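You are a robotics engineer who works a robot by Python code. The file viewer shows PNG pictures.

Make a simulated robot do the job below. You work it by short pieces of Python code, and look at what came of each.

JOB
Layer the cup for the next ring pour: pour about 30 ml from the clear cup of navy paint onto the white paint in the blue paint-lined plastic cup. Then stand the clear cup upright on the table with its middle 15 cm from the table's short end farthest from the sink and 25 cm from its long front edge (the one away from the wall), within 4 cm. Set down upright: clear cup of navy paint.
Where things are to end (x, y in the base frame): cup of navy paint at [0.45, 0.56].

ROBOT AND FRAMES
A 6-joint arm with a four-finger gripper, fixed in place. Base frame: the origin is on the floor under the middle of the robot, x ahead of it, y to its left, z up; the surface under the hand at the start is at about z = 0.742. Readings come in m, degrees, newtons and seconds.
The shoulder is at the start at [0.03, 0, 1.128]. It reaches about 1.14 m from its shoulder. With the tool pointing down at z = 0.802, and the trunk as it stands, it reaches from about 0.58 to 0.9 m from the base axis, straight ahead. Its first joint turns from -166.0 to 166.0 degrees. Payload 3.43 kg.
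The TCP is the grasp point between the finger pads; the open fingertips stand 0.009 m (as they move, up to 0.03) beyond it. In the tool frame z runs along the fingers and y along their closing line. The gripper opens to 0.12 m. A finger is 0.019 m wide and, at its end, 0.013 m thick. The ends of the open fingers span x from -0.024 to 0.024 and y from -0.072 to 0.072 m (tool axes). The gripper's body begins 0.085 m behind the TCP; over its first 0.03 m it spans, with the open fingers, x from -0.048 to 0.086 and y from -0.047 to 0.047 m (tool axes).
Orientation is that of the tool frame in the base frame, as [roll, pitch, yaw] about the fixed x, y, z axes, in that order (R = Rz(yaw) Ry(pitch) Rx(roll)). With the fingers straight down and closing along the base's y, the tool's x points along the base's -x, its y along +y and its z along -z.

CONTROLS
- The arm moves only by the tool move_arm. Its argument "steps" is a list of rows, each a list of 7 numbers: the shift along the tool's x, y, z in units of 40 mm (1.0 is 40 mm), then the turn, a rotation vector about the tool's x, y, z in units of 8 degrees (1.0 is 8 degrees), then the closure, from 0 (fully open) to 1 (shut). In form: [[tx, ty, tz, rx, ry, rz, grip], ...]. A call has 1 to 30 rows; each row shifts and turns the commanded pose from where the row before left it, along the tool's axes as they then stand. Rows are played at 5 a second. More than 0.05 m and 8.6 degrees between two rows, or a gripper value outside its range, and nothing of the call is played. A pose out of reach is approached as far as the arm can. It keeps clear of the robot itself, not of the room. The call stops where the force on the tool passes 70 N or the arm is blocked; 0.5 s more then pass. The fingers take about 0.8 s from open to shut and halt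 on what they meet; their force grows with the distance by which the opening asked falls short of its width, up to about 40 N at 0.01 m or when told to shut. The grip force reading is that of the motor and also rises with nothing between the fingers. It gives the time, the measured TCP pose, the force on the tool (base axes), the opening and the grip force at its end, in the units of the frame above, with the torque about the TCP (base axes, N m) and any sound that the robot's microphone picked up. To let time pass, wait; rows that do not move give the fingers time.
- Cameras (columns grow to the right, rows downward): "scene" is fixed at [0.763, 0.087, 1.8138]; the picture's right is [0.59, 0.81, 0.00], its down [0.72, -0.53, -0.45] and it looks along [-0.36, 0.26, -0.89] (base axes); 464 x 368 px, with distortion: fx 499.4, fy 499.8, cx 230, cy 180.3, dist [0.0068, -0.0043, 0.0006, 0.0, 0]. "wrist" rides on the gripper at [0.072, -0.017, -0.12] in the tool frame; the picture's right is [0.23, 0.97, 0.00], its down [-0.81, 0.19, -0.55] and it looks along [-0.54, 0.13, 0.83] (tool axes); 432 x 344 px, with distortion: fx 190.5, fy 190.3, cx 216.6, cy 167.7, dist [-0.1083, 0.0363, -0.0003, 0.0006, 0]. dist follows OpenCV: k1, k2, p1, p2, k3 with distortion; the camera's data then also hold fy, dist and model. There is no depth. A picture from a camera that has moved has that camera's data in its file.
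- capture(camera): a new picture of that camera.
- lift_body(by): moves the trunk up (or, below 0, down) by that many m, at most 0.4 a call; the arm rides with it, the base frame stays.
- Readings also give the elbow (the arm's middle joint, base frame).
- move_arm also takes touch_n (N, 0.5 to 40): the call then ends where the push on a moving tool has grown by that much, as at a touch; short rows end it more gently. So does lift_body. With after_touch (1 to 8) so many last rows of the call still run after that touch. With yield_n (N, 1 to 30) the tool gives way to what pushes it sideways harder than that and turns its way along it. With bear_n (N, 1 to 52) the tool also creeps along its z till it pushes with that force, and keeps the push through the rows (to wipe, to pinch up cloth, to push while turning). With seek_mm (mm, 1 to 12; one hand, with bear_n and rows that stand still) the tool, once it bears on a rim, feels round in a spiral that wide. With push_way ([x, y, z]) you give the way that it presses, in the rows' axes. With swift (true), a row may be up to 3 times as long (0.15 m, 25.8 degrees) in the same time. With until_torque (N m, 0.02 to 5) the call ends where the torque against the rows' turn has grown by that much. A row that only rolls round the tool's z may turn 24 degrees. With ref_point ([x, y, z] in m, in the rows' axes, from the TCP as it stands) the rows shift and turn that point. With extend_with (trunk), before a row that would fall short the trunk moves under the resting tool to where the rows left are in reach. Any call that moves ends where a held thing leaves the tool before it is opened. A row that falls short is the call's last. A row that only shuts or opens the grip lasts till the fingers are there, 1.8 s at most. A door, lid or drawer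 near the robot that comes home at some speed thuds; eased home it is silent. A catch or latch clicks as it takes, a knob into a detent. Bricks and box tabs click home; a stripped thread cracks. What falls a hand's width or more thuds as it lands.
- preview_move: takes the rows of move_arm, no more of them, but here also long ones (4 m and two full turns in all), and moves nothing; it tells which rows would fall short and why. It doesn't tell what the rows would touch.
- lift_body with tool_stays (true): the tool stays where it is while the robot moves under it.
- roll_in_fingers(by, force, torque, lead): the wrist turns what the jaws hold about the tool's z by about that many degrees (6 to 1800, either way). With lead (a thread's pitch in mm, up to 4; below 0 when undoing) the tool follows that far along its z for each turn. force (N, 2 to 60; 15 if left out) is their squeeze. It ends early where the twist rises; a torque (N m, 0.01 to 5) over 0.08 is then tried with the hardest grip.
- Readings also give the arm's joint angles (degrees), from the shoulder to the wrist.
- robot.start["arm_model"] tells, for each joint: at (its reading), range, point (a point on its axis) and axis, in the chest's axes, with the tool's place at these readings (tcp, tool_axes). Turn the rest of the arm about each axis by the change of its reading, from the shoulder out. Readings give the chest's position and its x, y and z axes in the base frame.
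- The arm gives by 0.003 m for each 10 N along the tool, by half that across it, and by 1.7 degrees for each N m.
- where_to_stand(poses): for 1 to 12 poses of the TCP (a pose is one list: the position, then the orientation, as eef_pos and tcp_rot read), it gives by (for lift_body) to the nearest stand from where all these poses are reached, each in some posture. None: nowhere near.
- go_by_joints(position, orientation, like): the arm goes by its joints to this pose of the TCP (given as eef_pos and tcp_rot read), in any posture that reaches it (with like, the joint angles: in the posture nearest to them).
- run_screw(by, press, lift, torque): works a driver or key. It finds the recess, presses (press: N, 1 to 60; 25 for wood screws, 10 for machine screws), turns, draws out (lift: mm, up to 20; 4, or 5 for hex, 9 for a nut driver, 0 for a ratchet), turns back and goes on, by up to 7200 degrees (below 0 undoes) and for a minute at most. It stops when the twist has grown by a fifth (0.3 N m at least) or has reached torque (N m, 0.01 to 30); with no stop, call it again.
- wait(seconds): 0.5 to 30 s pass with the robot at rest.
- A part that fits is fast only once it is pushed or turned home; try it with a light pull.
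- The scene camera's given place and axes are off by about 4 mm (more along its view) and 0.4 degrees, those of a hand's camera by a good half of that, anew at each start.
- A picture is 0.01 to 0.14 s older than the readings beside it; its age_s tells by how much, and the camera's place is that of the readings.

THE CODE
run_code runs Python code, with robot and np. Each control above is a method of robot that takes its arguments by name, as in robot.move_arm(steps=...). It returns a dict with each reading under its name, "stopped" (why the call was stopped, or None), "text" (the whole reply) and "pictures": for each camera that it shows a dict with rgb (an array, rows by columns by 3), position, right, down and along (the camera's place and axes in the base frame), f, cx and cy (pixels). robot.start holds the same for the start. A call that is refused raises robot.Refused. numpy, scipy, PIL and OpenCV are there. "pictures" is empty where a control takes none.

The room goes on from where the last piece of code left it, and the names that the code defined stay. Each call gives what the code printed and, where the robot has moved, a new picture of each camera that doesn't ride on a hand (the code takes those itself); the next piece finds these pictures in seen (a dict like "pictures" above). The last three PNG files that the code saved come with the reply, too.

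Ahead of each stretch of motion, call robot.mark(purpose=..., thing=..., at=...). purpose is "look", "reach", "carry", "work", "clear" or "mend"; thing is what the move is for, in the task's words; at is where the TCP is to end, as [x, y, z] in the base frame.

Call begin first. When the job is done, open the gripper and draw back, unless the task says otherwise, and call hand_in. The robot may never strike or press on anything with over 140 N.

Request:
begin()

```text
The code runs in /workdir/runs/start0.
time_s: 0.0
eef_pos: [0.5413, 0.0845, 1.1143]
tcp_rot: [-179.9, -0.1, -179.9]
force: [-0.1, -0.1, 0.4]
torque: [-0.04, 0.04, 0.02]
opening: 0.1199
grasp_force: 0.0
joint angles: [-9.4, 10.4, 0.0, 117.4, 0.0, 89.9, 9.4]
elbow: [0.1054, 0.0134, 1.5359]
trunk travel left (down, up): [-0.114, 0.426]
chest position: [0.0027, 0.0006, 1.1272]
chest axes: [[1.0, 0.0, -0.0024], [0.0, 1.0, -0.0009], [0.0024, 0.0009, 1.0]]
at 0 s; pictures: scene
```

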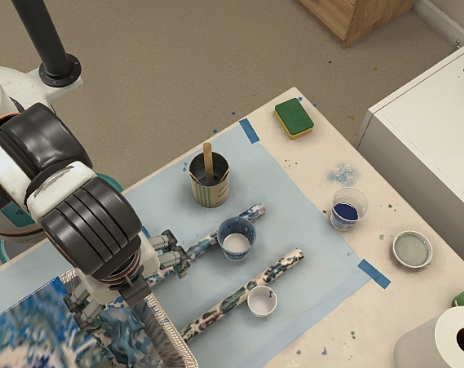

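```python
import numpy as np, cv2
from PIL import Image
print({k:v for k,v in robot.start.items() if k not in ('pictures',)})
s=robot.capture(camera='scene'); w=robot.capture(camera='wrist')
print(s['text']); print(w['text'])
S=s['pictures']['scene']; W=w['pictures']['wrist']
print({k:v for k,v in S.items() if k!='rgb'});print({k:v for k,v in W.items() if k!='rgb'})
def save(p,name,k=3,box=None):
    im=Image.fromarray(np.asarray(p['rgb'] if isinstance(p,dict) else p).astype(np.uint8))
    if box: im=im.crop(box)
    im.resize((int(im.width*k),int(im.height*k)),Image.BICUBIC).save(name)
save(S,'s.png');save(W,'w.png');save(S,'s2.png',5,(180,130,440,330))
```

```text
{'stopped': None, 'text': 'time_s: 0.0\neef_pos: [0.5413, 0.0845, 1.1143]\ntcp_rot: [-179.9, -0.1, -179.9]\nforce: [-0.1, -0.1, 0.4]\ntorque: [-0.04, 0.04, 0.02]\nopening: 0.1199\ngrasp_force: 0.0\njoint angles: [-9.4, 10.4, 0.0, 117.4, 0.0, 89.9, 9.4]\nelbow: [0.1054, 0.0134, 1.5359]\ntrunk travel left (down, up): [-0.114, 0.426]\nchest position: [0.0027, 0.0006, 1.1272]\nchest axes: [[1.0, 0.0, -0.0024], [0.0, 1.0, -0.0009], [0.0024, 0.0009, 1.0]]', 'time_s': 0.0, 'eef_pos': [0.5413, 0.0845, 1.1143], 'tcp_rot': [-179.9, -0.1, -179.9], 'force': [-0.1, -0.1, 0.4], 'torque': [-0.04, 0.04, 0.02], 'opening': 0.1199, 'grasp_force': 0.0, 'joint angles': [-9.4, 10.4, 0.0, 117.4, 0.0, 89.9, 9.4], 'elbow': [0.1054, 0.0134, 1.5359], 'trunk travel left (down, up)': [-0.114, 0.426], 'chest position': [0.0027, 0.0006, 1.1272], 'chest axes': [[1.0, 0.0, -0.0024], [0.0, 1.0, -0.0009], [0.0024, 0.0009, 1.0]], 'arm_model': {'at': [-9.39, 10.37, 0.0, 117.42, -0.01, 89.92, 9.39], 'range': [[-164.0, 164.0], [-52.0, 84.0], [0.0, 0.0], [28.0, 167.0], [-164.0, 164.0], [-115.0, 115.0], [-172.0, 172.0]], 'point': [[0.0277, -0.0009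, -0.1742], [0.0273, -0.0011, 0.0008], [0.0492, 0.0025, 0.1236], [0.1002, 0.0108, 0.4102], [0.4369, 0.0665, 0.2342], [0.5356, 0.0828, 0.2344], [0.5358, 0.0829, 0.1694]], 'axis': [[0.0024, 0.0009, -1.0], [0.0, 0.0, 0.0], [0.0, 0.0, 0.0], [0.0, 0.0, 0.0], [0.9866, 0.1631, 0.0025], [-0.1631, 0.9866, 0.0003], [0.0039, 0.0009, -1.0]], 'slides': [False, False, False, False, False, False, False], 'tcp': [0.5365, 0.083, -0.0086], 'tool_axes': [[-1.0, 0.0, -0.0039], [0.0, 1.0, 0.0009], [0.0039, 0.0009, -1.0]]}}
taken
taken
{'position': array([0.763 , 0.087 , 1.8138]), 'right': array([0.5907, 0.8069, 0.    ]), 'down': array([ 0.7217, -0.5284, -0.4472]), 'along': array([-0.3608,  0.2642, -0.8945]), 'f': 499.4, 'cx': 230.0, 'cy': 180.3, 'fy': 499.8, 'dist': array([ 0.0068, -0.0043,  0.0006,  0.    ,  0.    ]), 'model': 'radial', 'age_s': 0.04}
{'position': array([0.4701, 0.0679, 1.2358]), 'right': array([-0.2296,  0.9733,  0.    ]), 'down': array([0.8117, 0.1915, 0.5518]), 'along': array([ 0.537 ,  0.1266, -0.834 ]), 'f': 190.5, 'cx': 216.6, 'cy': 167.7, 'fy': 190.3, 'dist': array([-0.1083,  0.0363, -0.0003,  0.0006,  0.    ]), 'model': 'radial', 'age_s': 0.034}
at 0 s; pictures: s.png, w.png, s2.png
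```

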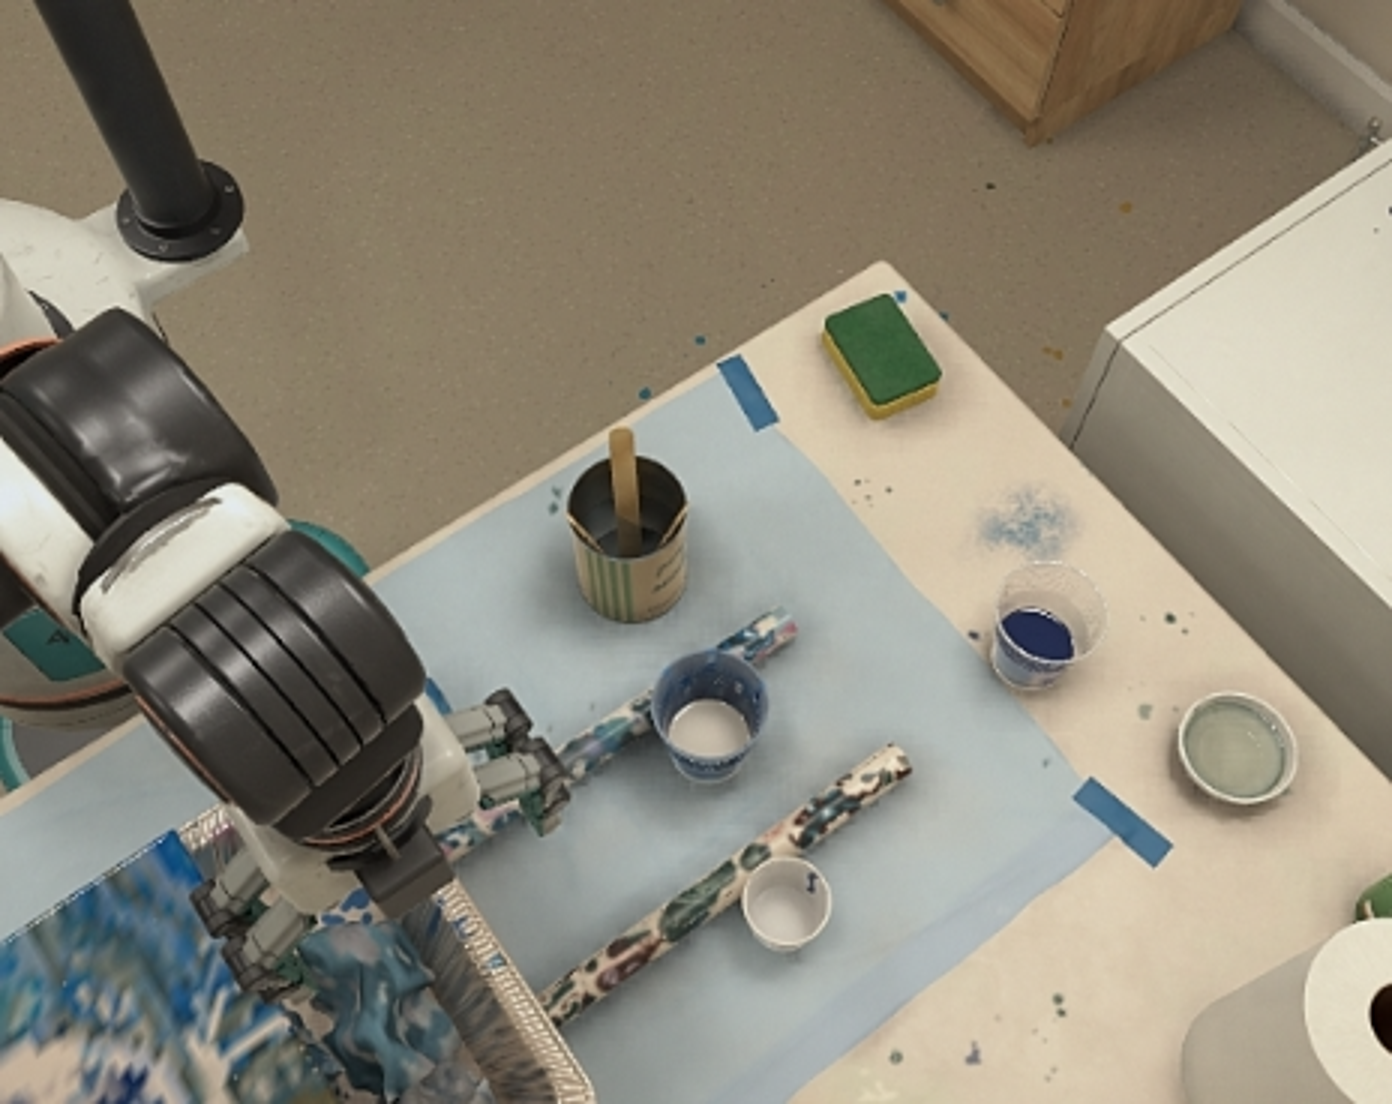

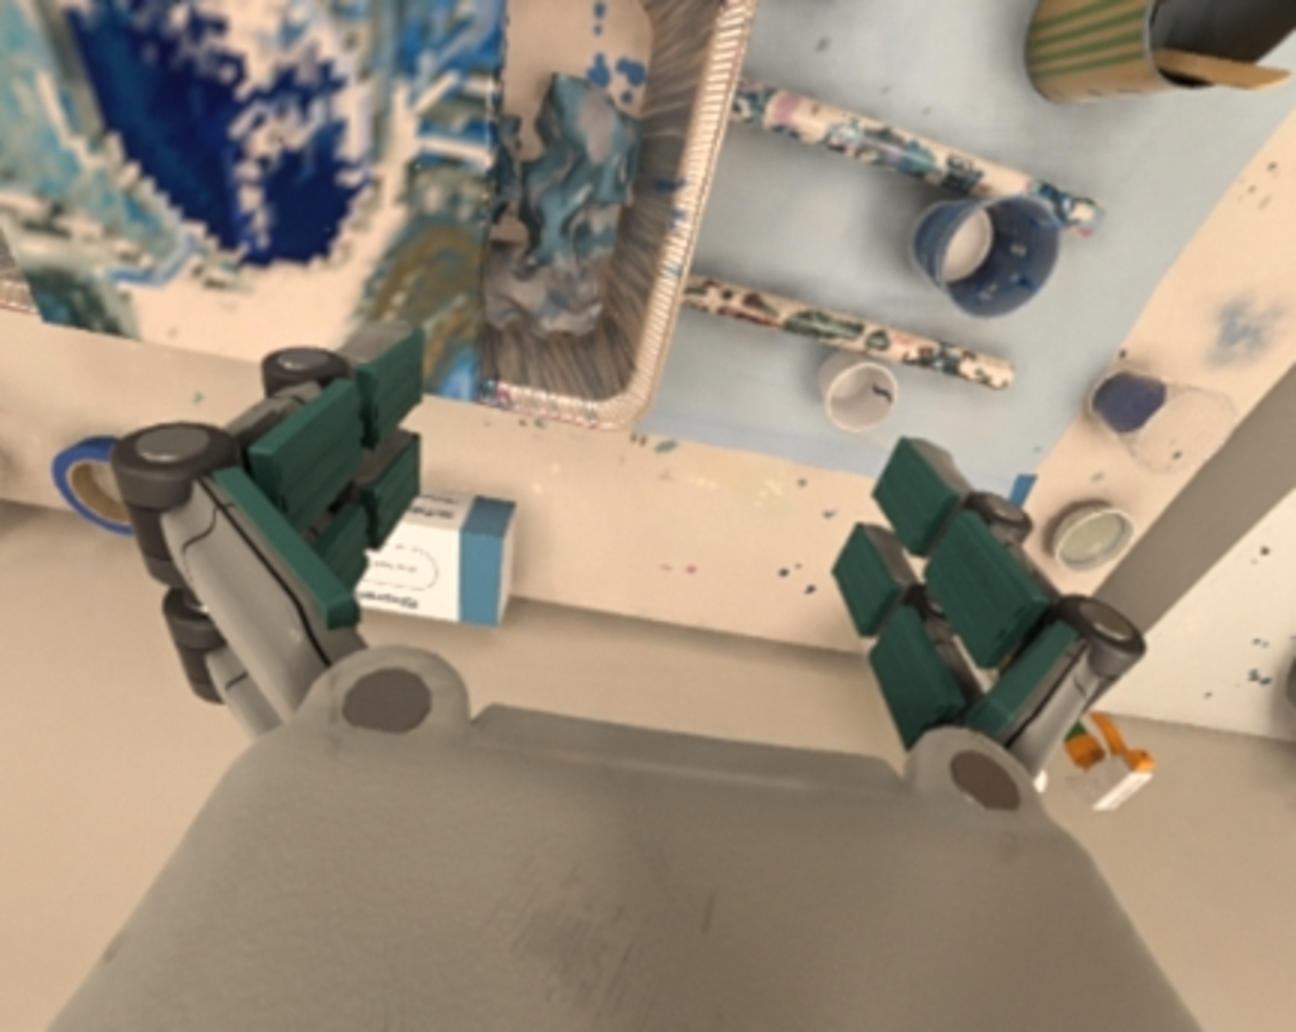

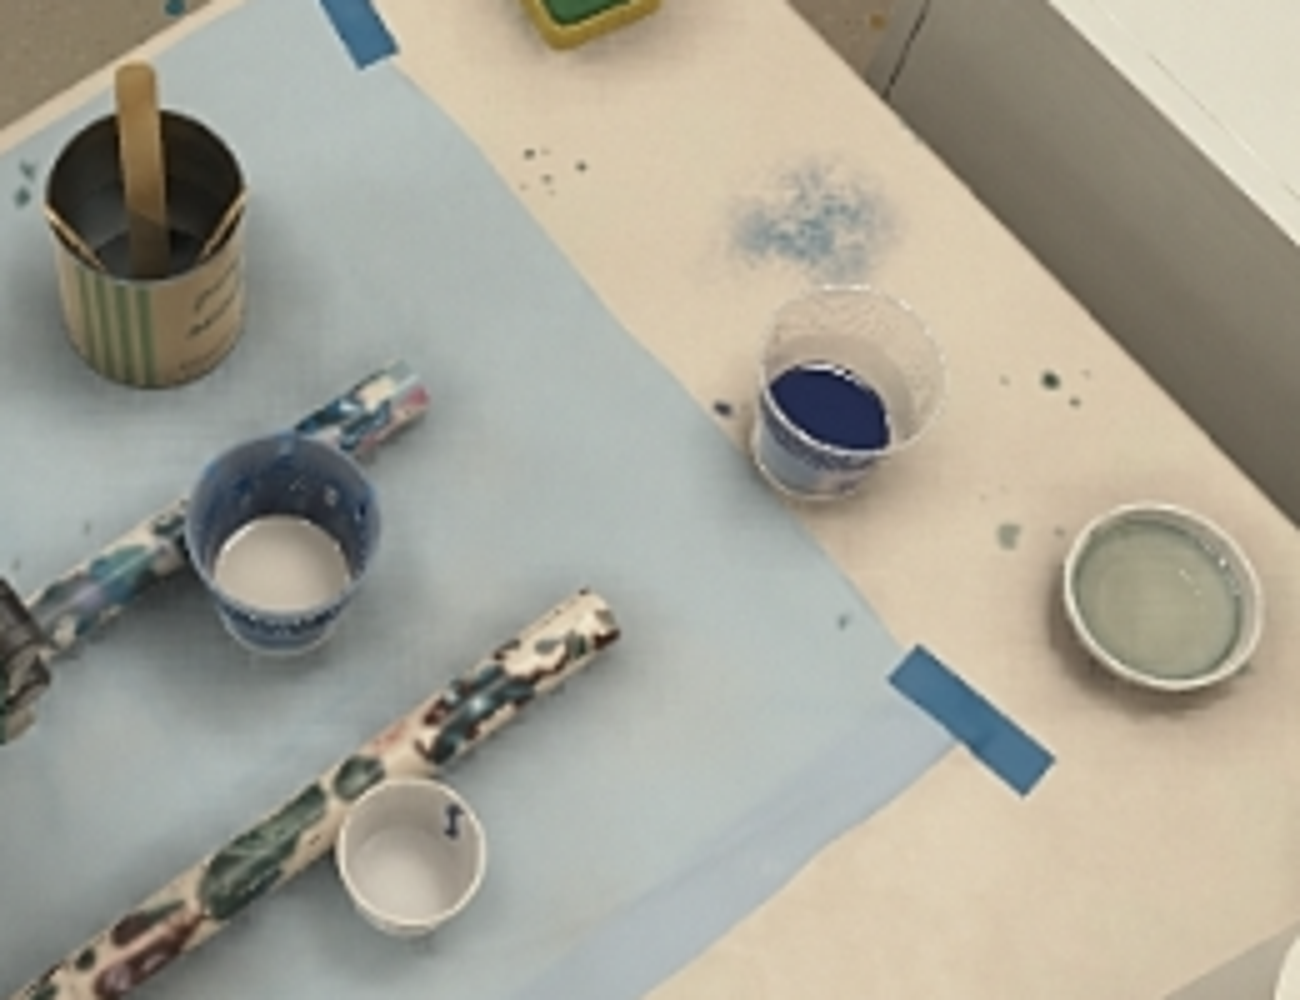

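```python
from scipy.spatial.transform import Rotation as Rot
from scipy.optimize import least_squares
def K(c): return np.array([[c['f'],0,c['cx']],[0,c['fy'],c['cy']],[0,0,1.]])
def RC(c): return np.array([c['right'],c['down'],c['along']],float)
def proj(c,P):
    P=np.atleast_2d(np.array(P,float)); q=(P-c['position'])@RC(c).T
    return cv2.projectPoints(q,np.zeros(3),np.zeros(3),K(c),np.array(c['dist'],float))[0][:,0]
def ray(c,uv):
    uv=np.atleast_2d(np.array(uv,float))
    n=cv2.undistortPointsIter(uv[:,None],K(c),np.array(c['dist'],float),None,None,(3,100,1e-9))[:,0]
    d=np.c_[n,np.ones(len(n))]@RC(c); return d/np.linalg.norm(d,axis=1)[:,None]
def onz(c,uv,z):
    d=ray(c,uv); return c['position']+d*((z-c['position'][2])/d[:,2])[:,None]
def tri(obs):
    A=np.zeros((3,3));b=np.zeros(3)
    for c,uv in obs:
        d=ray(c,uv)[0];M=np.eye(3)-np.outer(d,d);A+=M;b+=M@c['position']
    p=np.linalg.solve(A,b); return p,[np.round(proj(c,p)[0]-uv,2) for c,uv in obs]
S0,W0=S,W
from PIL import ImageDraw
def crop(c,box,k=12,curves=(),grid=True):
    im=Image.fromarray(np.asarray(c['rgb']).astype(np.uint8)).crop(box)
    im=im.resize((im.width*k,im.height*k),Image.BICUBIC); d=ImageDraw.Draw(im)
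    if grid:
        for x in range((box[0]//10+1)*10,box[2],10):
            X=(x-box[0]+.5)*k; d.line([(X,0),(X,10)],fill='red'); d.text((X+2,10),str(x),fill='red')
            for y in range((box[1]//10+1)*10,box[3],10):
                Y=(y-box[1]+.5)*k; d.ellipse([X-1,Y-1,X+1,Y+1],fill='red')
        for y in range((box[1]//10+1)*10,box[3],10):
            Y=(y-box[1]+.5)*k; d.line([(0,Y),(10,Y)],fill='red'); d.text((12,Y-5),str(y),fill='red')
    for P in curves:
        uv=(proj(c,P)-box[:2]+.5)*k
        for u in uv: d.ellipse([u[0]-1,u[1]-1,u[0]+1,u[1]+1],fill='lime')
    return im
def side(ims,name):
    w=sum(i.width for i in ims);h=max(i.height for i in ims);o=Image.new('RGB',(w,h));x=0
    for i in ims:o.paste(i,(x,0));x+=i.width
    o.save(name)
def avg(cam,n=6):
    L=[robot.capture(camera=cam)['pictures'][cam] for i in range(n)]
    o=dict(L[-1]); o['rgb']=np.mean([l['rgb'].astype(float) for l in L],0); print('noise',np.std(L[0]['rgb'].astype(float)-L[-1]['rgb'])); return o
S0=avg('scene',3);W0=avg('wrist',3)
side([crop(S0,(320,180,380,240)),crop(W0,(355,110,420,170))],'a.png')
side([crop(S0,(206,208,266,268)),crop(W0,(298,55,363,115))],'b.png')
print(onz(S0,[(294,86.5),(463,263),(0,265),(345,173)],.742))
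for a,b in [((324.2,211.2),(374,117.5)),((381.5,236.5),(364.5,158.5)),((389.5,205.7),(397,153))]:
    print(tri([(S0,np.array(a)),(W0,np.array(b))]))
```

```text
noise 1.0807469063187265
noise 2.0058615829325857
[[ 0.2069002   0.7041996   0.742     ]
 [ 0.8000541   0.69893494  0.742     ]
 [ 0.1990823  -0.1297239   0.742     ]
 [ 0.47888475  0.63943917  0.742     ]]
(array([0.52362839, 0.53453953, 0.73966128]), [array([-0.01, -0.38]), array([-0.36,  0.14])])
(array([0.64814346, 0.59991074, 0.73553032]), [array([0.01, 0.05]), array([ 0.04, -0.02])])
(array([0.601858  , 0.66002178, 0.75932126]), [array([-0.31, -2.6 ]), array([-2.41,  0.79])])
at 0 s; pictures: a.png, b.png
```

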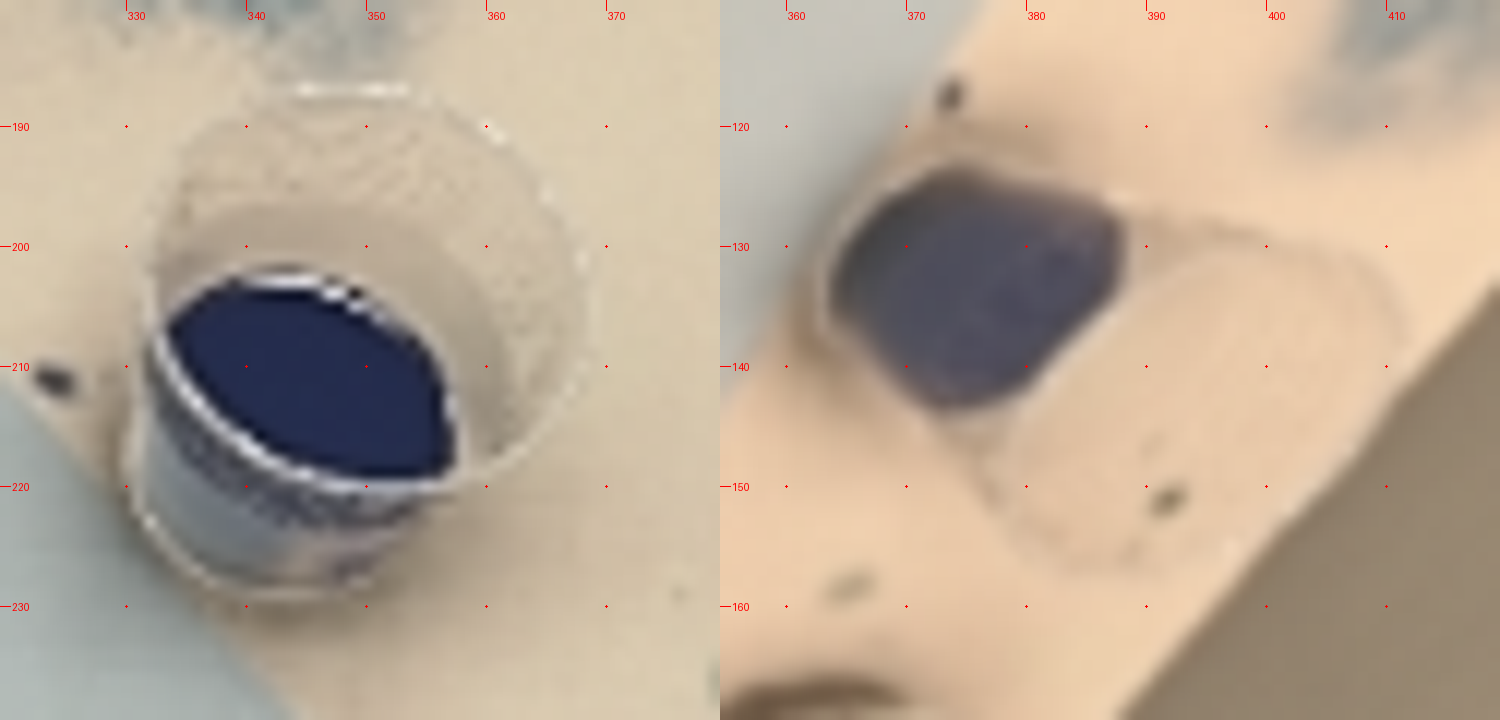

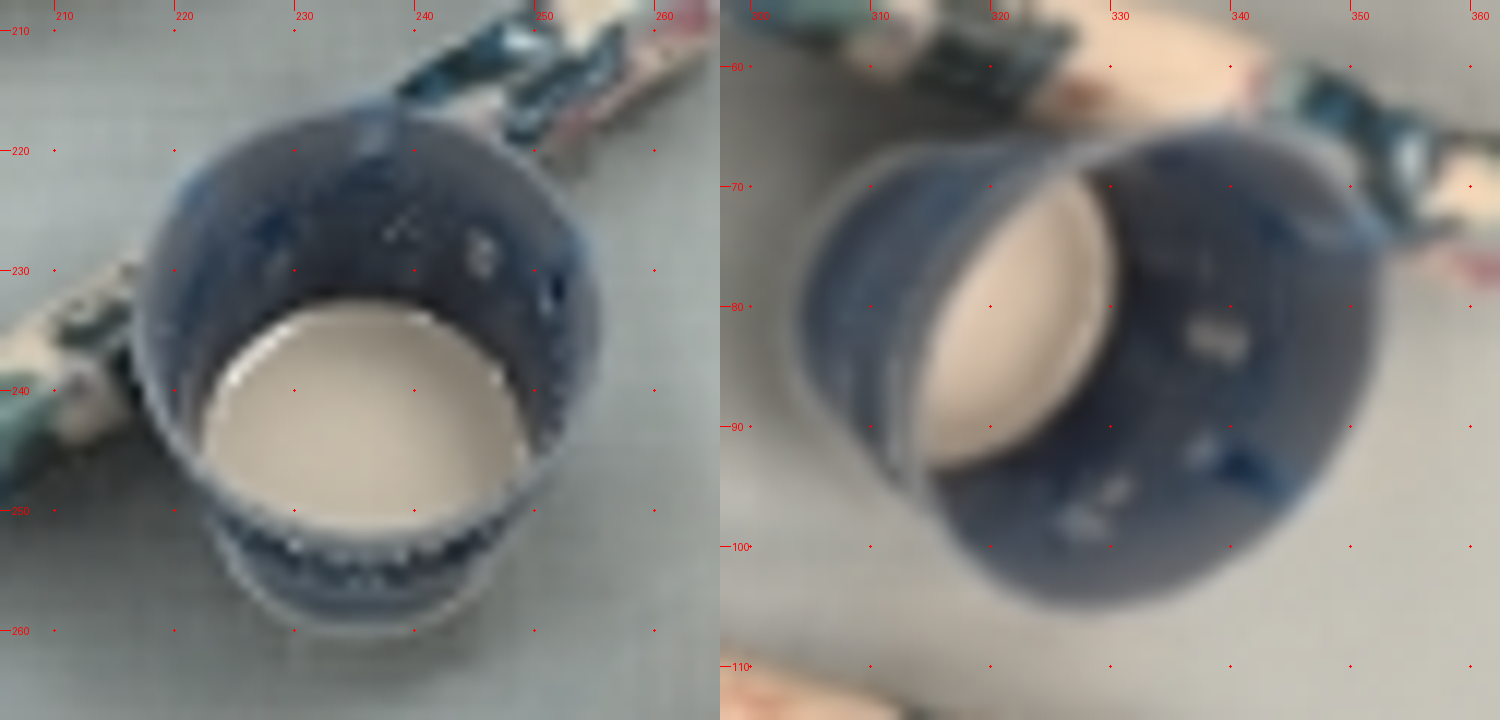

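```python
def px(pts,box,k=12,off=0): 
    p=np.array(pts,float);p[:,0]-=off;return p/k+np.array(box[:2])-.5
def circ(x,y,z,r,n=90):
    t=np.linspace(0,2*np.pi,n,endpoint=False);return np.c_[x+r*np.cos(t),y+r*np.sin(t),np.full(n,z)]
def dist(c,P,uv):
    q=proj(c,P);a=q;b=np.roll(q,-1,0);ab=b-a
    out=[]
    for u in uv:
        t=np.clip(((u-a)*ab).sum(1)/(ab*ab).sum(1),0,1);d=u-(a+t[:,None]*ab);n=np.linalg.norm(d,axis=1);i=n.argmin()
        out.append(n[i]*np.sign(ab[i,0]*d[i,1]-ab[i,1]*d[i,0]))
    return np.array(out)
ZT=.741
c_rimS=px([(350,89),(490,128),(545,190),(583,260),(580,350),(520,450),(440,485),(350,483),(250,450),(190,395),(160,335),(153,270),(180,170),(250,110)],(320,180))
c_baseS=px([(130,480),(150,525),(200,572),(280,597),(350,585),(400,555)],(320,180))
c_levS=px([(170,320),(220,283),(290,272),(360,293),(420,340),(450,400),(457,450)],(320,180))
c_rimW=px([(1330,255),(1390,290),(1410,340),(1150,565),(1080,572),(1020,540),(1000,460)],(355,110),off=720)
c_baseW=px([(818,300),(850,220),(920,165)],(355,110),off=720)
c_levW=px([(1122,230),(1120,280),(1030,385),(960,410)],(355,110),off=720)
b_rimS=px([(370,105),(480,130),(560,205),(600,320),(570,430),(480,510),(360,540),(250,510),(170,430),(135,320),(180,195),(270,125)],(206,208))
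b_baseS=px([(225,560),(280,615),(360,635),(440,615),(495,565)],(206,208))
b_levS=px([(205,430),(240,360),(300,315),(360,300),(440,318),(500,370),(528,440)],(206,208))
b_rimW=px([(1240,122),(1330,155),(1380,260),(1360,400),(1290,510),(1190,585),(1080,610),(980,575),(915,480),(905,370),(960,255),(1060,165)],(298,55),off=720)
b_baseW=px([(890,152),(820,215),(790,310),(810,390)],(298,55),off=720)
b_levW=px([(1085,180),(1113,260),(1095,350),(1030,435),(950,465)],(298,55),off=720)
def fitcup(data,x0):
    def f(p):
        x,y,h,rt,rb,hl,rl=p;r=[]
        for c,rim,base,lev in data:
            r+= list(dist(c,circ(x,y,ZT+h,rt),rim))+list(dist(c,circ(x,y,ZT,rb),base))+list(dist(c,circ(x,y,ZT+hl,rl),lev))
        return np.array(r)
    o=least_squares(f,x0,x_scale=.01,diff_step=1e-4);print(np.round(o.x,4),np.std(o.fun));return o.x
C=fitcup([(S0,c_rimS,c_baseS,c_levS),(W0,c_rimW,c_baseW,c_levW)],[.56,.56,.09,.04,.028,.04,.03])
B=fitcup([(S0,b_rimS,b_baseS,b_levS),(W0,b_rimW,b_baseW,b_levW)],[.48,.32,.1,.04,.028,.04,.03])
def cv(p): x,y,h,rt,rb,hl,rl=p;return [circ(x,y,ZT+h,rt),circ(x,y,ZT,rb),circ(x,y,ZT+hl,rl)]
side([crop(S0,(320,180,380,240),curves=cv(C)),crop(W0,(355,110,420,170),curves=cv(C))],'a.png')
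side([crop(S0,(206,208,266,268),curves=cv(B)),crop(W0,(298,55,363,115),curves=cv(B))],'b.png')
print('stick',tri([(S0,np.array((207,143))),(W0,np.array((428,25)))]))
print('can',onz(S0,[(210,190)],ZT),onz(S0,[(209,168.5)],ZT+.11))
print('small cup',tri([(S0,np.array((262,301))),(W0,np.array((287,132)))]))
print('bowl',tri([(S0,np.array((412,249))),(W0,np.array((364.5,179)))]))
print('pipe ends',tri([(S0,np.array((262,206))),(W0,np.array((365,71)))]),tri([(S0,np.array((301,252))),(W0,np.array((336,123)))]))
print('sponge',onz(S0,[(294,115)],ZT+.03),'roll',onz(S0,[(420,355)],ZT),onz(S0,[(465,338)],ZT+.23))
print('tray',tri([(S0,np.array((197,367))),(W0,np.array((213,139)))]))
```

```text
[0.5614 0.5574 0.0819 0.0397 0.0293 0.021  0.0295] 0.38780568025436807
[0.4776 0.3121 0.0967 0.0401 0.0261 0.0289 0.0295] 0.3815294388540438
stick (array([0.35531259, 0.33879546, 0.95526629]), [array([ 3.85, 15.23]), array([ 53.79, -36.36])])
can [[0.32297715 0.35025609 0.741     ]] [[0.32439613 0.35140117 0.851     ]]
small cup (array([0.61030161, 0.28058917, 0.79356166]), [array([ 0.38, -1.02]), array([-0.89,  0.15])])
bowl (array([0.70950812, 0.6242908 , 0.75983994]), [array([ 0.02, -1.21]), array([-0.9,  0.2])])
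pipe ends (array([0.43011861, 0.42228012, 0.75272949]), [array([-0.12, -1.04]), array([-1.14,  0.69])]) (array([0.56712802, 0.42726348, 0.74579935]), [array([ 0.12, -1.58]), array([-1.35,  0.47])])
sponge [[0.28978075 0.63161112 0.771     ]] roll [[0.8806198  0.48156569 0.741     ]] [[0.87996904 0.47519727 0.971     ]]
tray (array([0.64470814, 0.10023729, 0.85333207]), [array([ 0.3 , -0.28]), array([-0.33, -0.05])])
at 0 s; pictures: a.png, b.png
```

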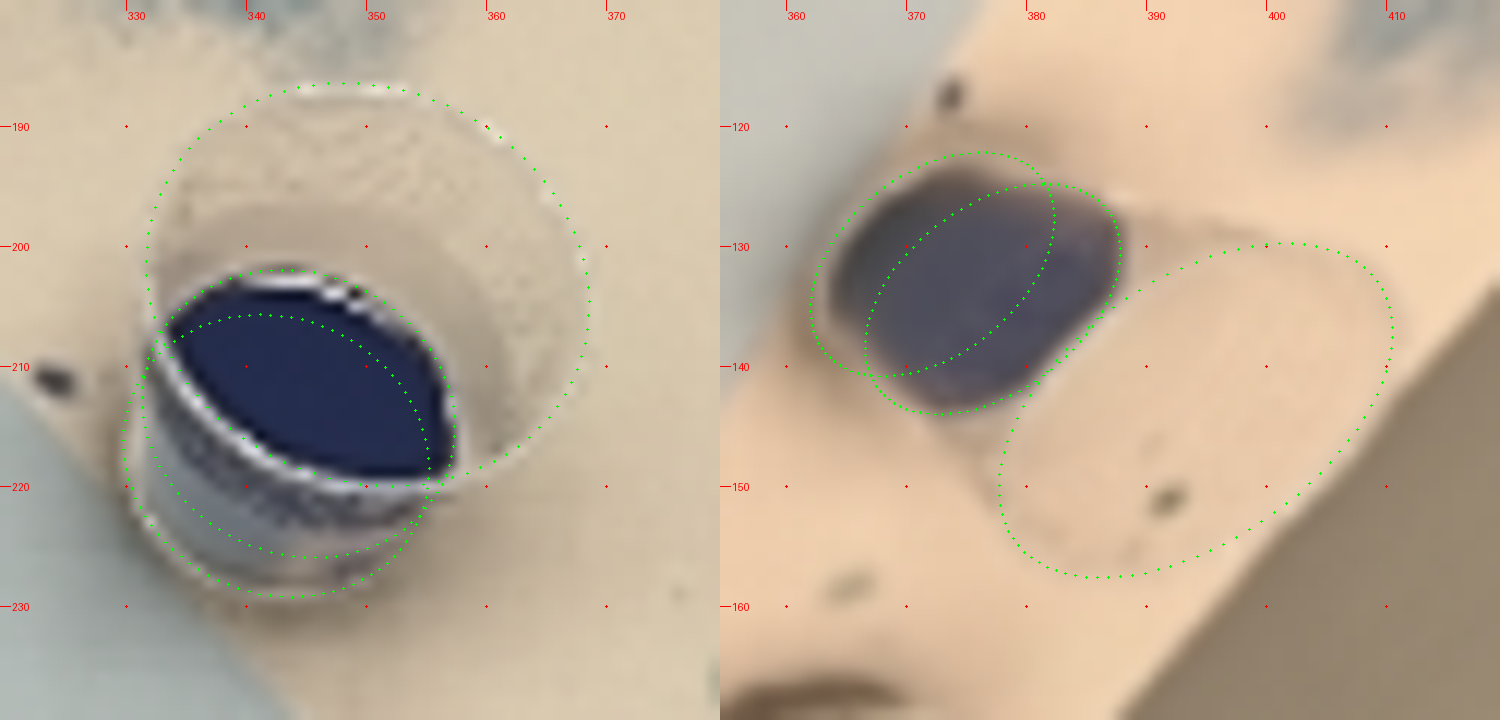

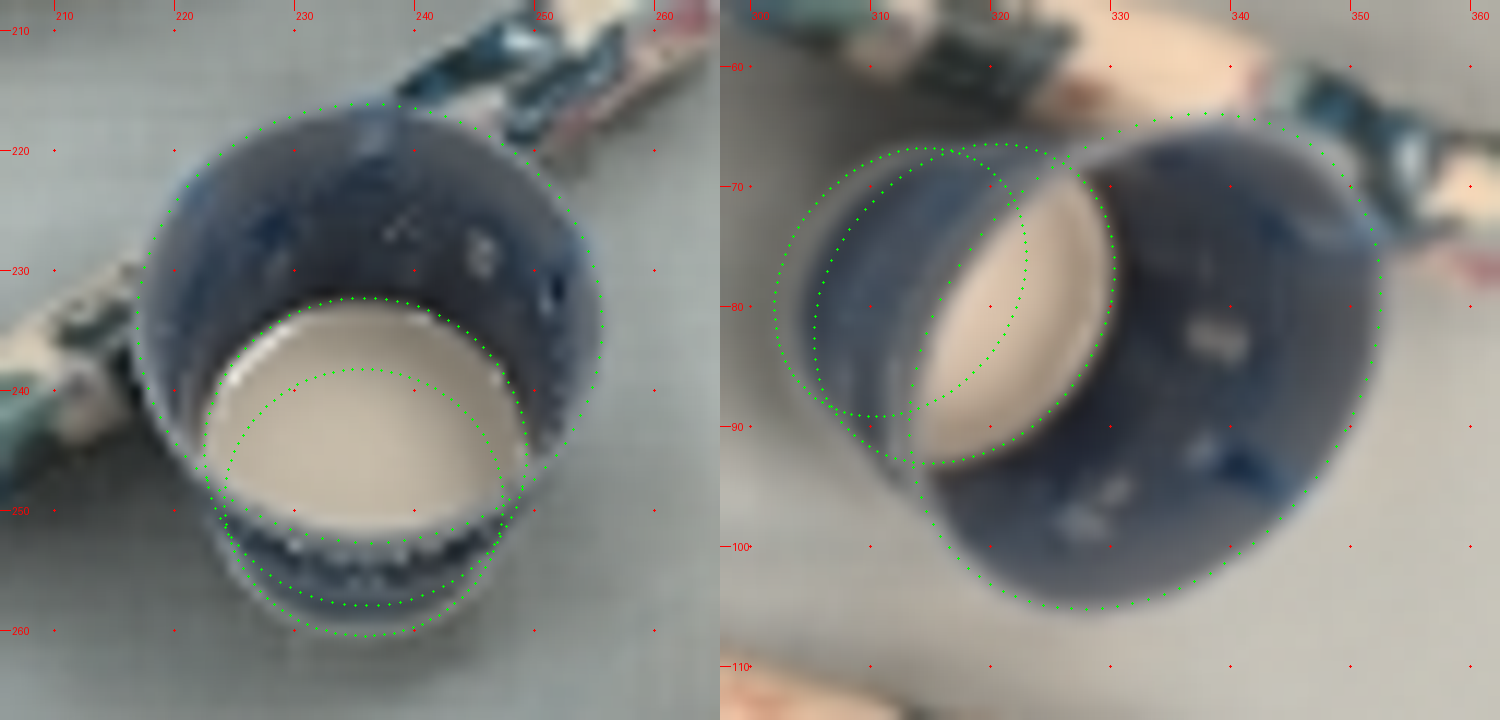

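```python
from scipy.spatial.transform import Slerp
last=robot.start
def pose(r): return np.array(r['eef_pos'],float),Rot.from_euler('xyz',r['tcp_rot'],degrees=True).as_matrix()
def RT(head,pitch):
    h=np.radians(head);p=np.radians(pitch);H=np.array([np.cos(h),np.sin(h),0]);U=np.array([0,0,1.])
    z=np.cos(p)*H-np.sin(p)*U;x=np.sin(p)*H+np.cos(p)*U;return np.c_[x,np.cross(z,x),z]
def eul(R): return Rot.from_matrix(R).as_euler('xyz',degrees=True)
def rows(p0,R0,path):
    out=[]
    for p,R,g in path:
        out.append([*(R0.T@(p-p0)/.04),*(np.degrees(Rot.from_matrix(R0.T@R).as_rotvec())/8),g]);p0,R0=p,R
    return [[float(v) for v in r] for r in out]
p0,R0=pose(last)
def totool(c,r):
    p,R=pose(r);o=dict(c);o['position']=R.T@(c['position']-p)
    for k in('right','down','along'):o[k]=R.T@c[k]
    return o
WT=totool(W0,last)
for uv in [(903,438),(873,490),(925,553),(962,497),(862,525),(833,570),(865,636),(900,592)]:
    d=ray(WT,np.array(uv)/3-.5)[0];print(np.round(WT['position']+d*(0.06-WT['position'][1])/d[1],4))
for uv in [(965,510),(1045,597),(1070,625),(1005,728)]:
    d=ray(WT,np.array(uv)/3-.5)[0];print('mid',np.round(WT['position']+d*(0.024-WT['position'][0])/d[0],4))
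P={'grasp':([.561,.557,.79],RT(130,35)),'pre':([.62,.487,.85],RT(130,35)),'pour0':([.52,.255,.92],RT(125,60)),'pour':([.509,.268,.89],RT(125,110)),'pour2':([.509,.268,.89],RT(125,118)),'place':([.45,.56,.79],RT(145,35))}
for k,(p,R) in P.items():
    print(k,robot.where_to_stand(poses=[[*p,*eul(R)]])['text'])
print(robot.preview_move(steps=rows(p0,R0,[(np.array(P[k][0]),P[k][1],0) for k in ['pre','grasp','pour0','pour','pour2','pour0','place']]))['text'])
for z in (.75,.85,.9): print(z,onz(S0,[(370,109),(463,48),(463,200)],z))
```

```text
[0.0234 0.06   0.0056]
[0.0066 0.06   0.007 ]
[ 0.01    0.06   -0.0246]
[ 0.0257  0.06   -0.0252]
[-0.0029  0.06    0.0037]
[-0.0214  0.06    0.0061]
[-0.0193  0.06   -0.0221]
[-0.0019  0.06   -0.0244]
mid [ 0.024   0.0605 -0.0275]
mid [ 0.024   0.0633 -0.053 ]
mid [ 0.024   0.0639 -0.0595]
mid [ 0.024   0.0383 -0.0818]
grasp by: -0.1
pre by: -0.1
pour0 by: 0.0
pour by: 0.0
pour2 by: 0.0
place by: -0.1
every row is in reach
0.75 [[0.38108455 0.81140329 0.75      ]
 [0.38408555 1.15596744 0.75      ]
 [0.69621881 0.80950559 0.75      ]]
0.85 [[0.41698561 0.74330747 0.85      ]
 [0.4197045  1.05548169 0.85      ]
 [0.70249642 0.74158816 0.85      ]]
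0.9 [[0.43493614 0.70925956 0.9       ]
 [0.43751398 1.00523881 0.9       ]
 [0.70563522 0.70762945 0.9       ]]
at 0 s; pictures: scene
```

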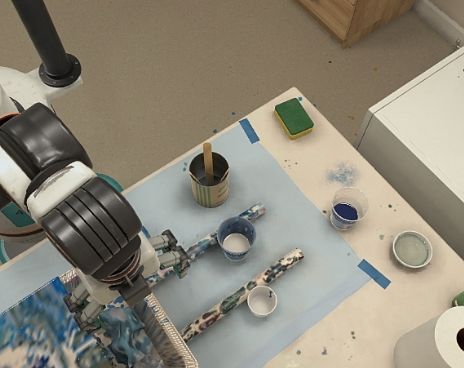

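```python
print(robot.where_to_stand(poses=[[*p,*eul(R)] for p,R in P.values()])['text'])
for hd in (120,130,140,150):
  for pt in (30,35,40):
    o=[]
    for p in ([.561,.557,.792],[.45,.56,.792]):
        o.append(robot.where_to_stand(poses=[[*p,*eul(RT(hd,pt))]])['text'])
        o.append(robot.preview_move(steps=rows(p0,R0,[(np.array(p),RT(hd,pt),0)]))['text'][:150])
    print(hd,pt,o)
```

```text
by: -0.1
120 30 ['by: -0.1', 'every row is in reach', 'by: 0.0', 'every row is in reach']
120 35 ['by: -0.1', 'every row is in reach', 'by: 0.0', 'every row is in reach']
120 40 ['by: -0.1', 'every row is in reach', 'by: 0.0', 'every row is in reach']
130 30 ['by: -0.1', 'every row is in reach', 'by: 0.0', 'every row is in reach']
130 35 ['by: -0.1', 'every row is in reach', 'by: 0.0', 'every row is in reach']
130 40 ['by: -0.1', 'every row is in reach', 'by: 0.0', 'every row is in reach']
140 30 ['by: -0.1', 'would fall short: row 1 (row 1: joint 2 at its end (1 is at the shoulder); short by 0.008 m and 1.0 degrees; the last pose is in reach with the trunk ', 'by: -0.1', 'every row is in reach']
140 35 ['by: -0.1', 'every row is in reach', 'by: -0.1', 'every row is in reach']
140 40 ['by: -0.1', 'every row is in reach', 'by: -0.1', 'every row is in reach']
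150 30 ['by: -0.1', 'would fall short: row 1 (row 1: joint 2, 5 at its end (1 is at the shoulder); short by 0.036 m and 4.0 degrees; the last pose is in reach with the tru', 'by: -0.1', 'every row is in reach']
150 35 ['by: -0.1', 'would fall short: row 1 (row 1: joint 2 at its end (1 is at the shoulder); short by 0.02 m and 2.0 degrees; the last pose is in reach with the trunk m', 'by: -0.1', 'every row is in reach']
150 40 ['by: -0.1', 'would fall short: row 1 (row 1: joint 2 at its end (1 is at the shoulder); short by 0.005 m and 1.0 degrees; the last pose is in reach with the trunk ', 'by: -0.1', 'every row is in reach']
at 0 s; pictures: scene
```

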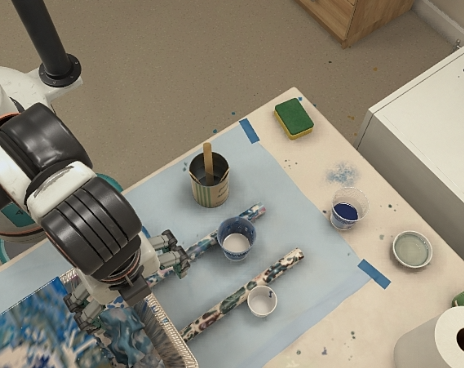

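```python
def ease(t): return t*t*(3-2*t)
def bez(Ps,t):
    Ps=[np.array(p,float) for p in Ps]
    while len(Ps)>1: Ps=[a*(1-t)+b*t for a,b in zip(Ps,Ps[1:])]
    return Ps[0]
def go(path,check=True,quiet=False,**kw):
    global last
    p,R=pose(last);st=rows(p,R,path)
    if check:
        t=robot.preview_move(steps=st)['text']
        if 'every row is in reach' not in t: raise RuntimeError(t)
    last=robot.move_arm(steps=st,**kw)
    if not quiet: print(last['text'])
    return last
HG,PG=128,35
RG=RT(HG,PG);G=np.array([C[0],C[1],.792]);pre=G-.09*RG[:,2]
robot.mark(purpose='reach',thing='clear cup of navy paint',at=[float(v) for v in G])
last=robot.lift_body(by=-0.1);print(last['text'])
W1=avg('wrist',3);r1=last
p,R=pose(last);N=18
path=[]
for i in range(1,N+1):
    t=ease(i/N);path.append((bez([p,[.60,.24,1.0],pre-.10*RG[:,2],pre],t),RT(180+(HG-180)*t,90+(PG-90)*t),0))
go(path)
W2=avg('wrist',4);r2=last
save(W1,'w1.png');save(W2,'w2.png')
```

```text
time_s: 1.8
eef_pos: [0.5421, 0.085, 1.0162]
tcp_rot: [-179.9, -0.1, -179.9]
force: [0.6, 0.2, -0.5]
torque: [0.0, -0.01, 0.04]
opening: 0.1199
grasp_force: 0.0
joint angles: [-9.4, 10.4, 0.0, 117.2, -0.1, 90.0, 9.4]
elbow: [0.1037, 0.0108, 1.4404]
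trunk travel left (down, up): [-0.014, 0.526]
chest position: [0.0026, 0.0002, 1.0254]
chest axes: [[1.0, 0.0, -0.0023], [0.0, 1.0, -0.0009], [0.0023, 0.0009, 1.0]]
noise 1.9089084724356076
time_s: 6.4
eef_pos: [0.6053, 0.4977, 0.8439]
tcp_rot: [179.6, -54.9, 128.1]
force: [0.3, 0.4, -0.4]
torque: [0.01, -0.01, 0.0]
opening: 0.1199
grasp_force: 0.1
joint angles: [-26.0, 62.0, 0.0, 127.5, 54.3, 99.3, 82.8]
elbow: [0.3596, 0.1622, 1.2229]
joints allow a turn about the tool's z of: [90.0, -250.0]
trunk travel left (down, up): [-0.014, 0.526]
chest position: [0.0038, 0.0026, 1.0269]
chest axes: [[1.0, 0.0, -0.0038], [0.0, 1.0, -0.0025], [0.0038, 0.0025, 1.0]]
noise 3.8991008960587483
at 6 s; pictures: scene, w1.png, w2.png
```

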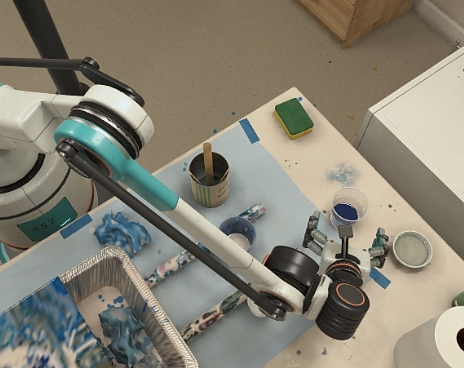

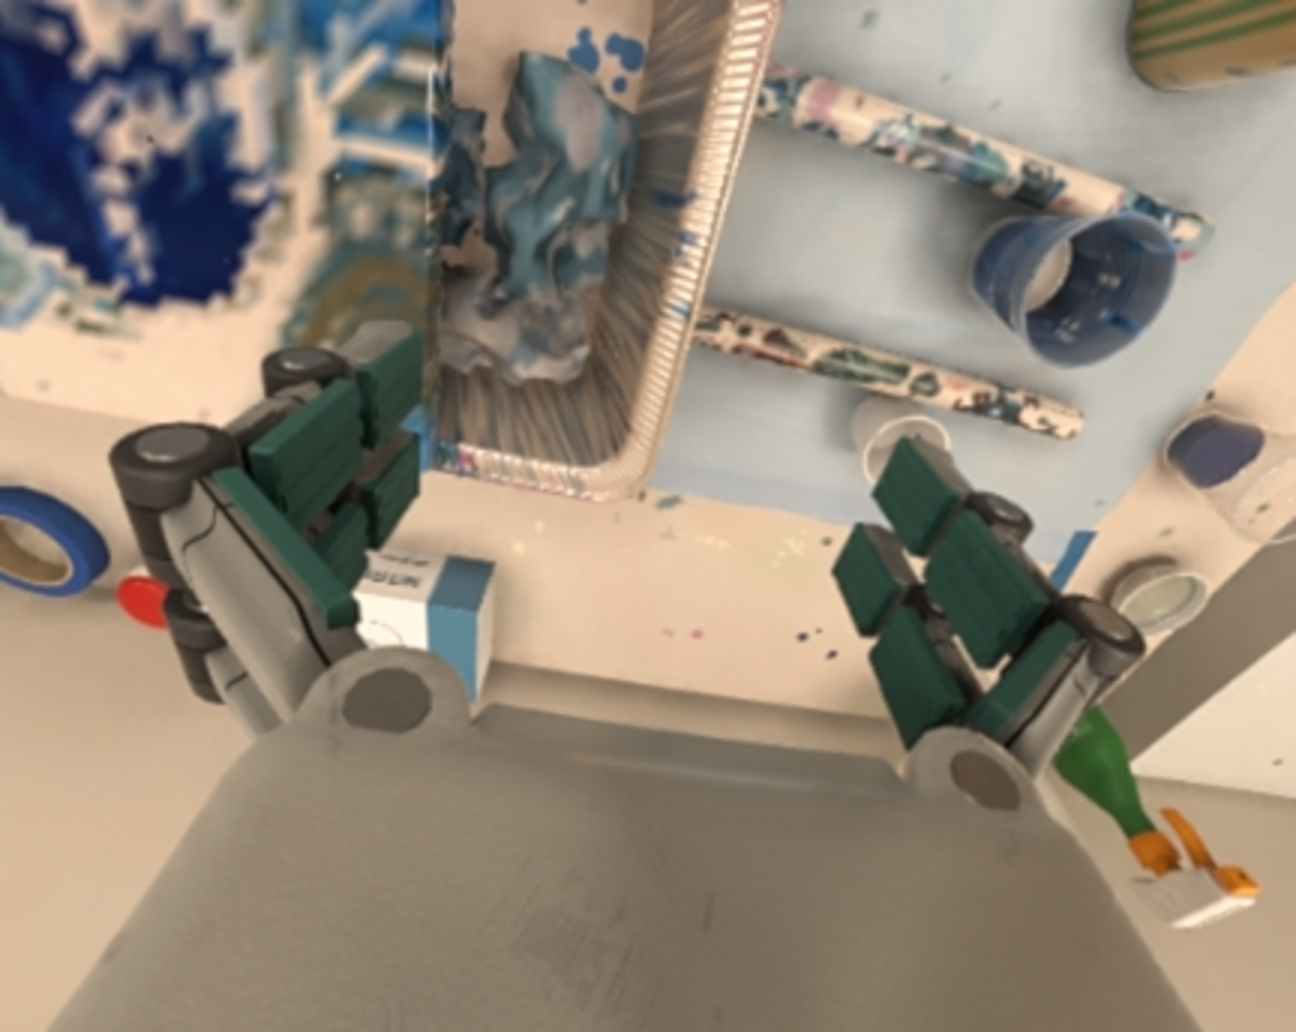

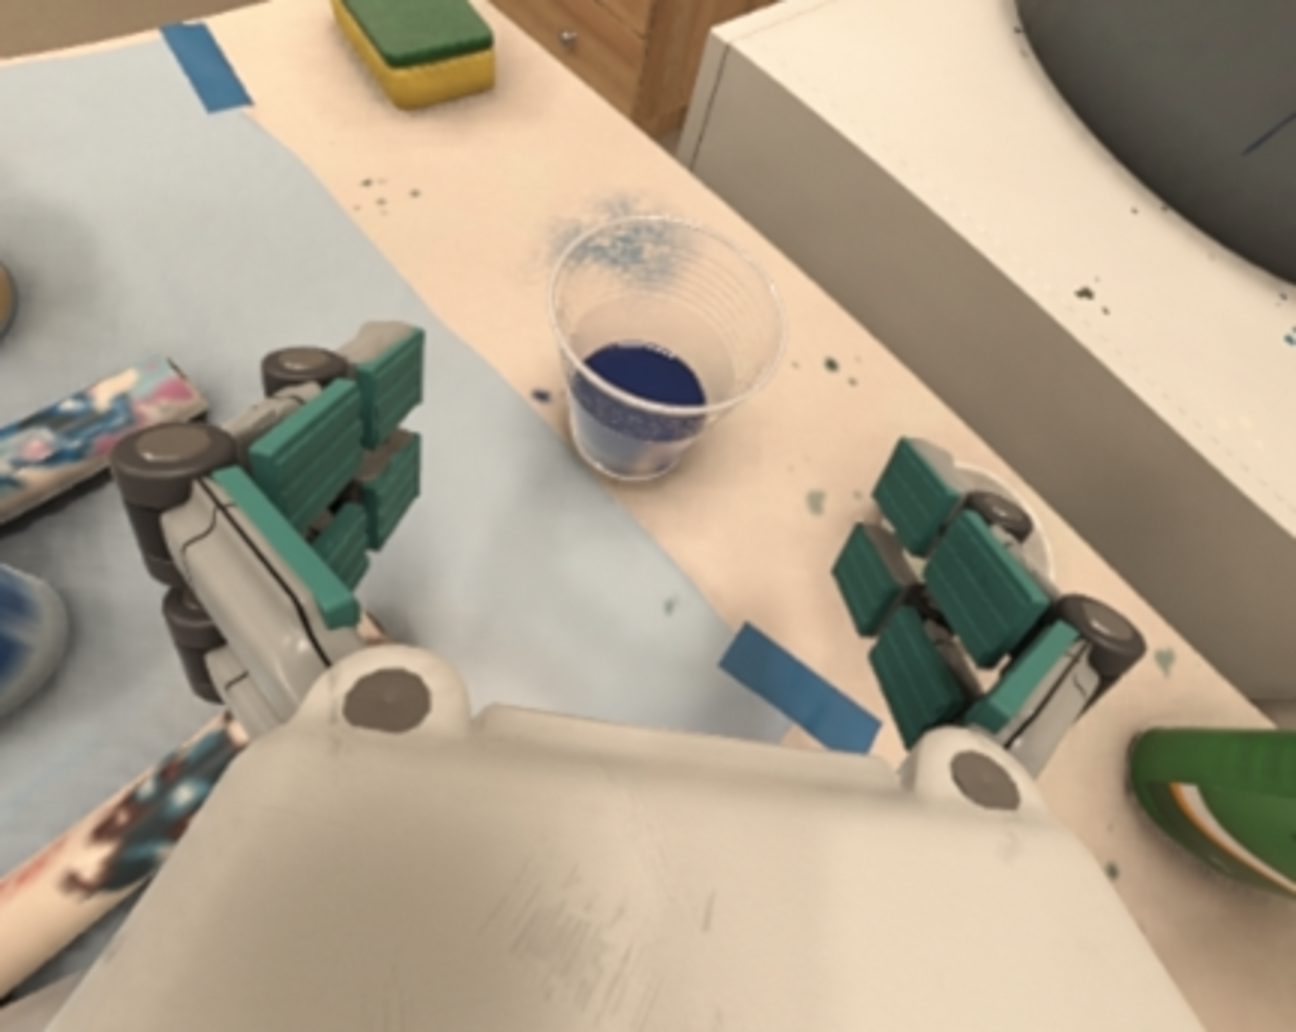

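```python
W2=avg('wrist',6);S2=avg('scene',3)
crop(W2,(172,62,272,168),k=11,curves=cv(C)).save('a.png')
side([crop(W1,(318,62,398,130),k=10,curves=cv(B)),crop(W1,(380,122,432,190),k=10,curves=cv(C))],'b.png')
save(S2,'s.png',4,(180,130,464,368))
```

```text
noise 5.697628425169713
noise 1.0836425061878308
at 6 s; pictures: a.png, b.png, s.png
```

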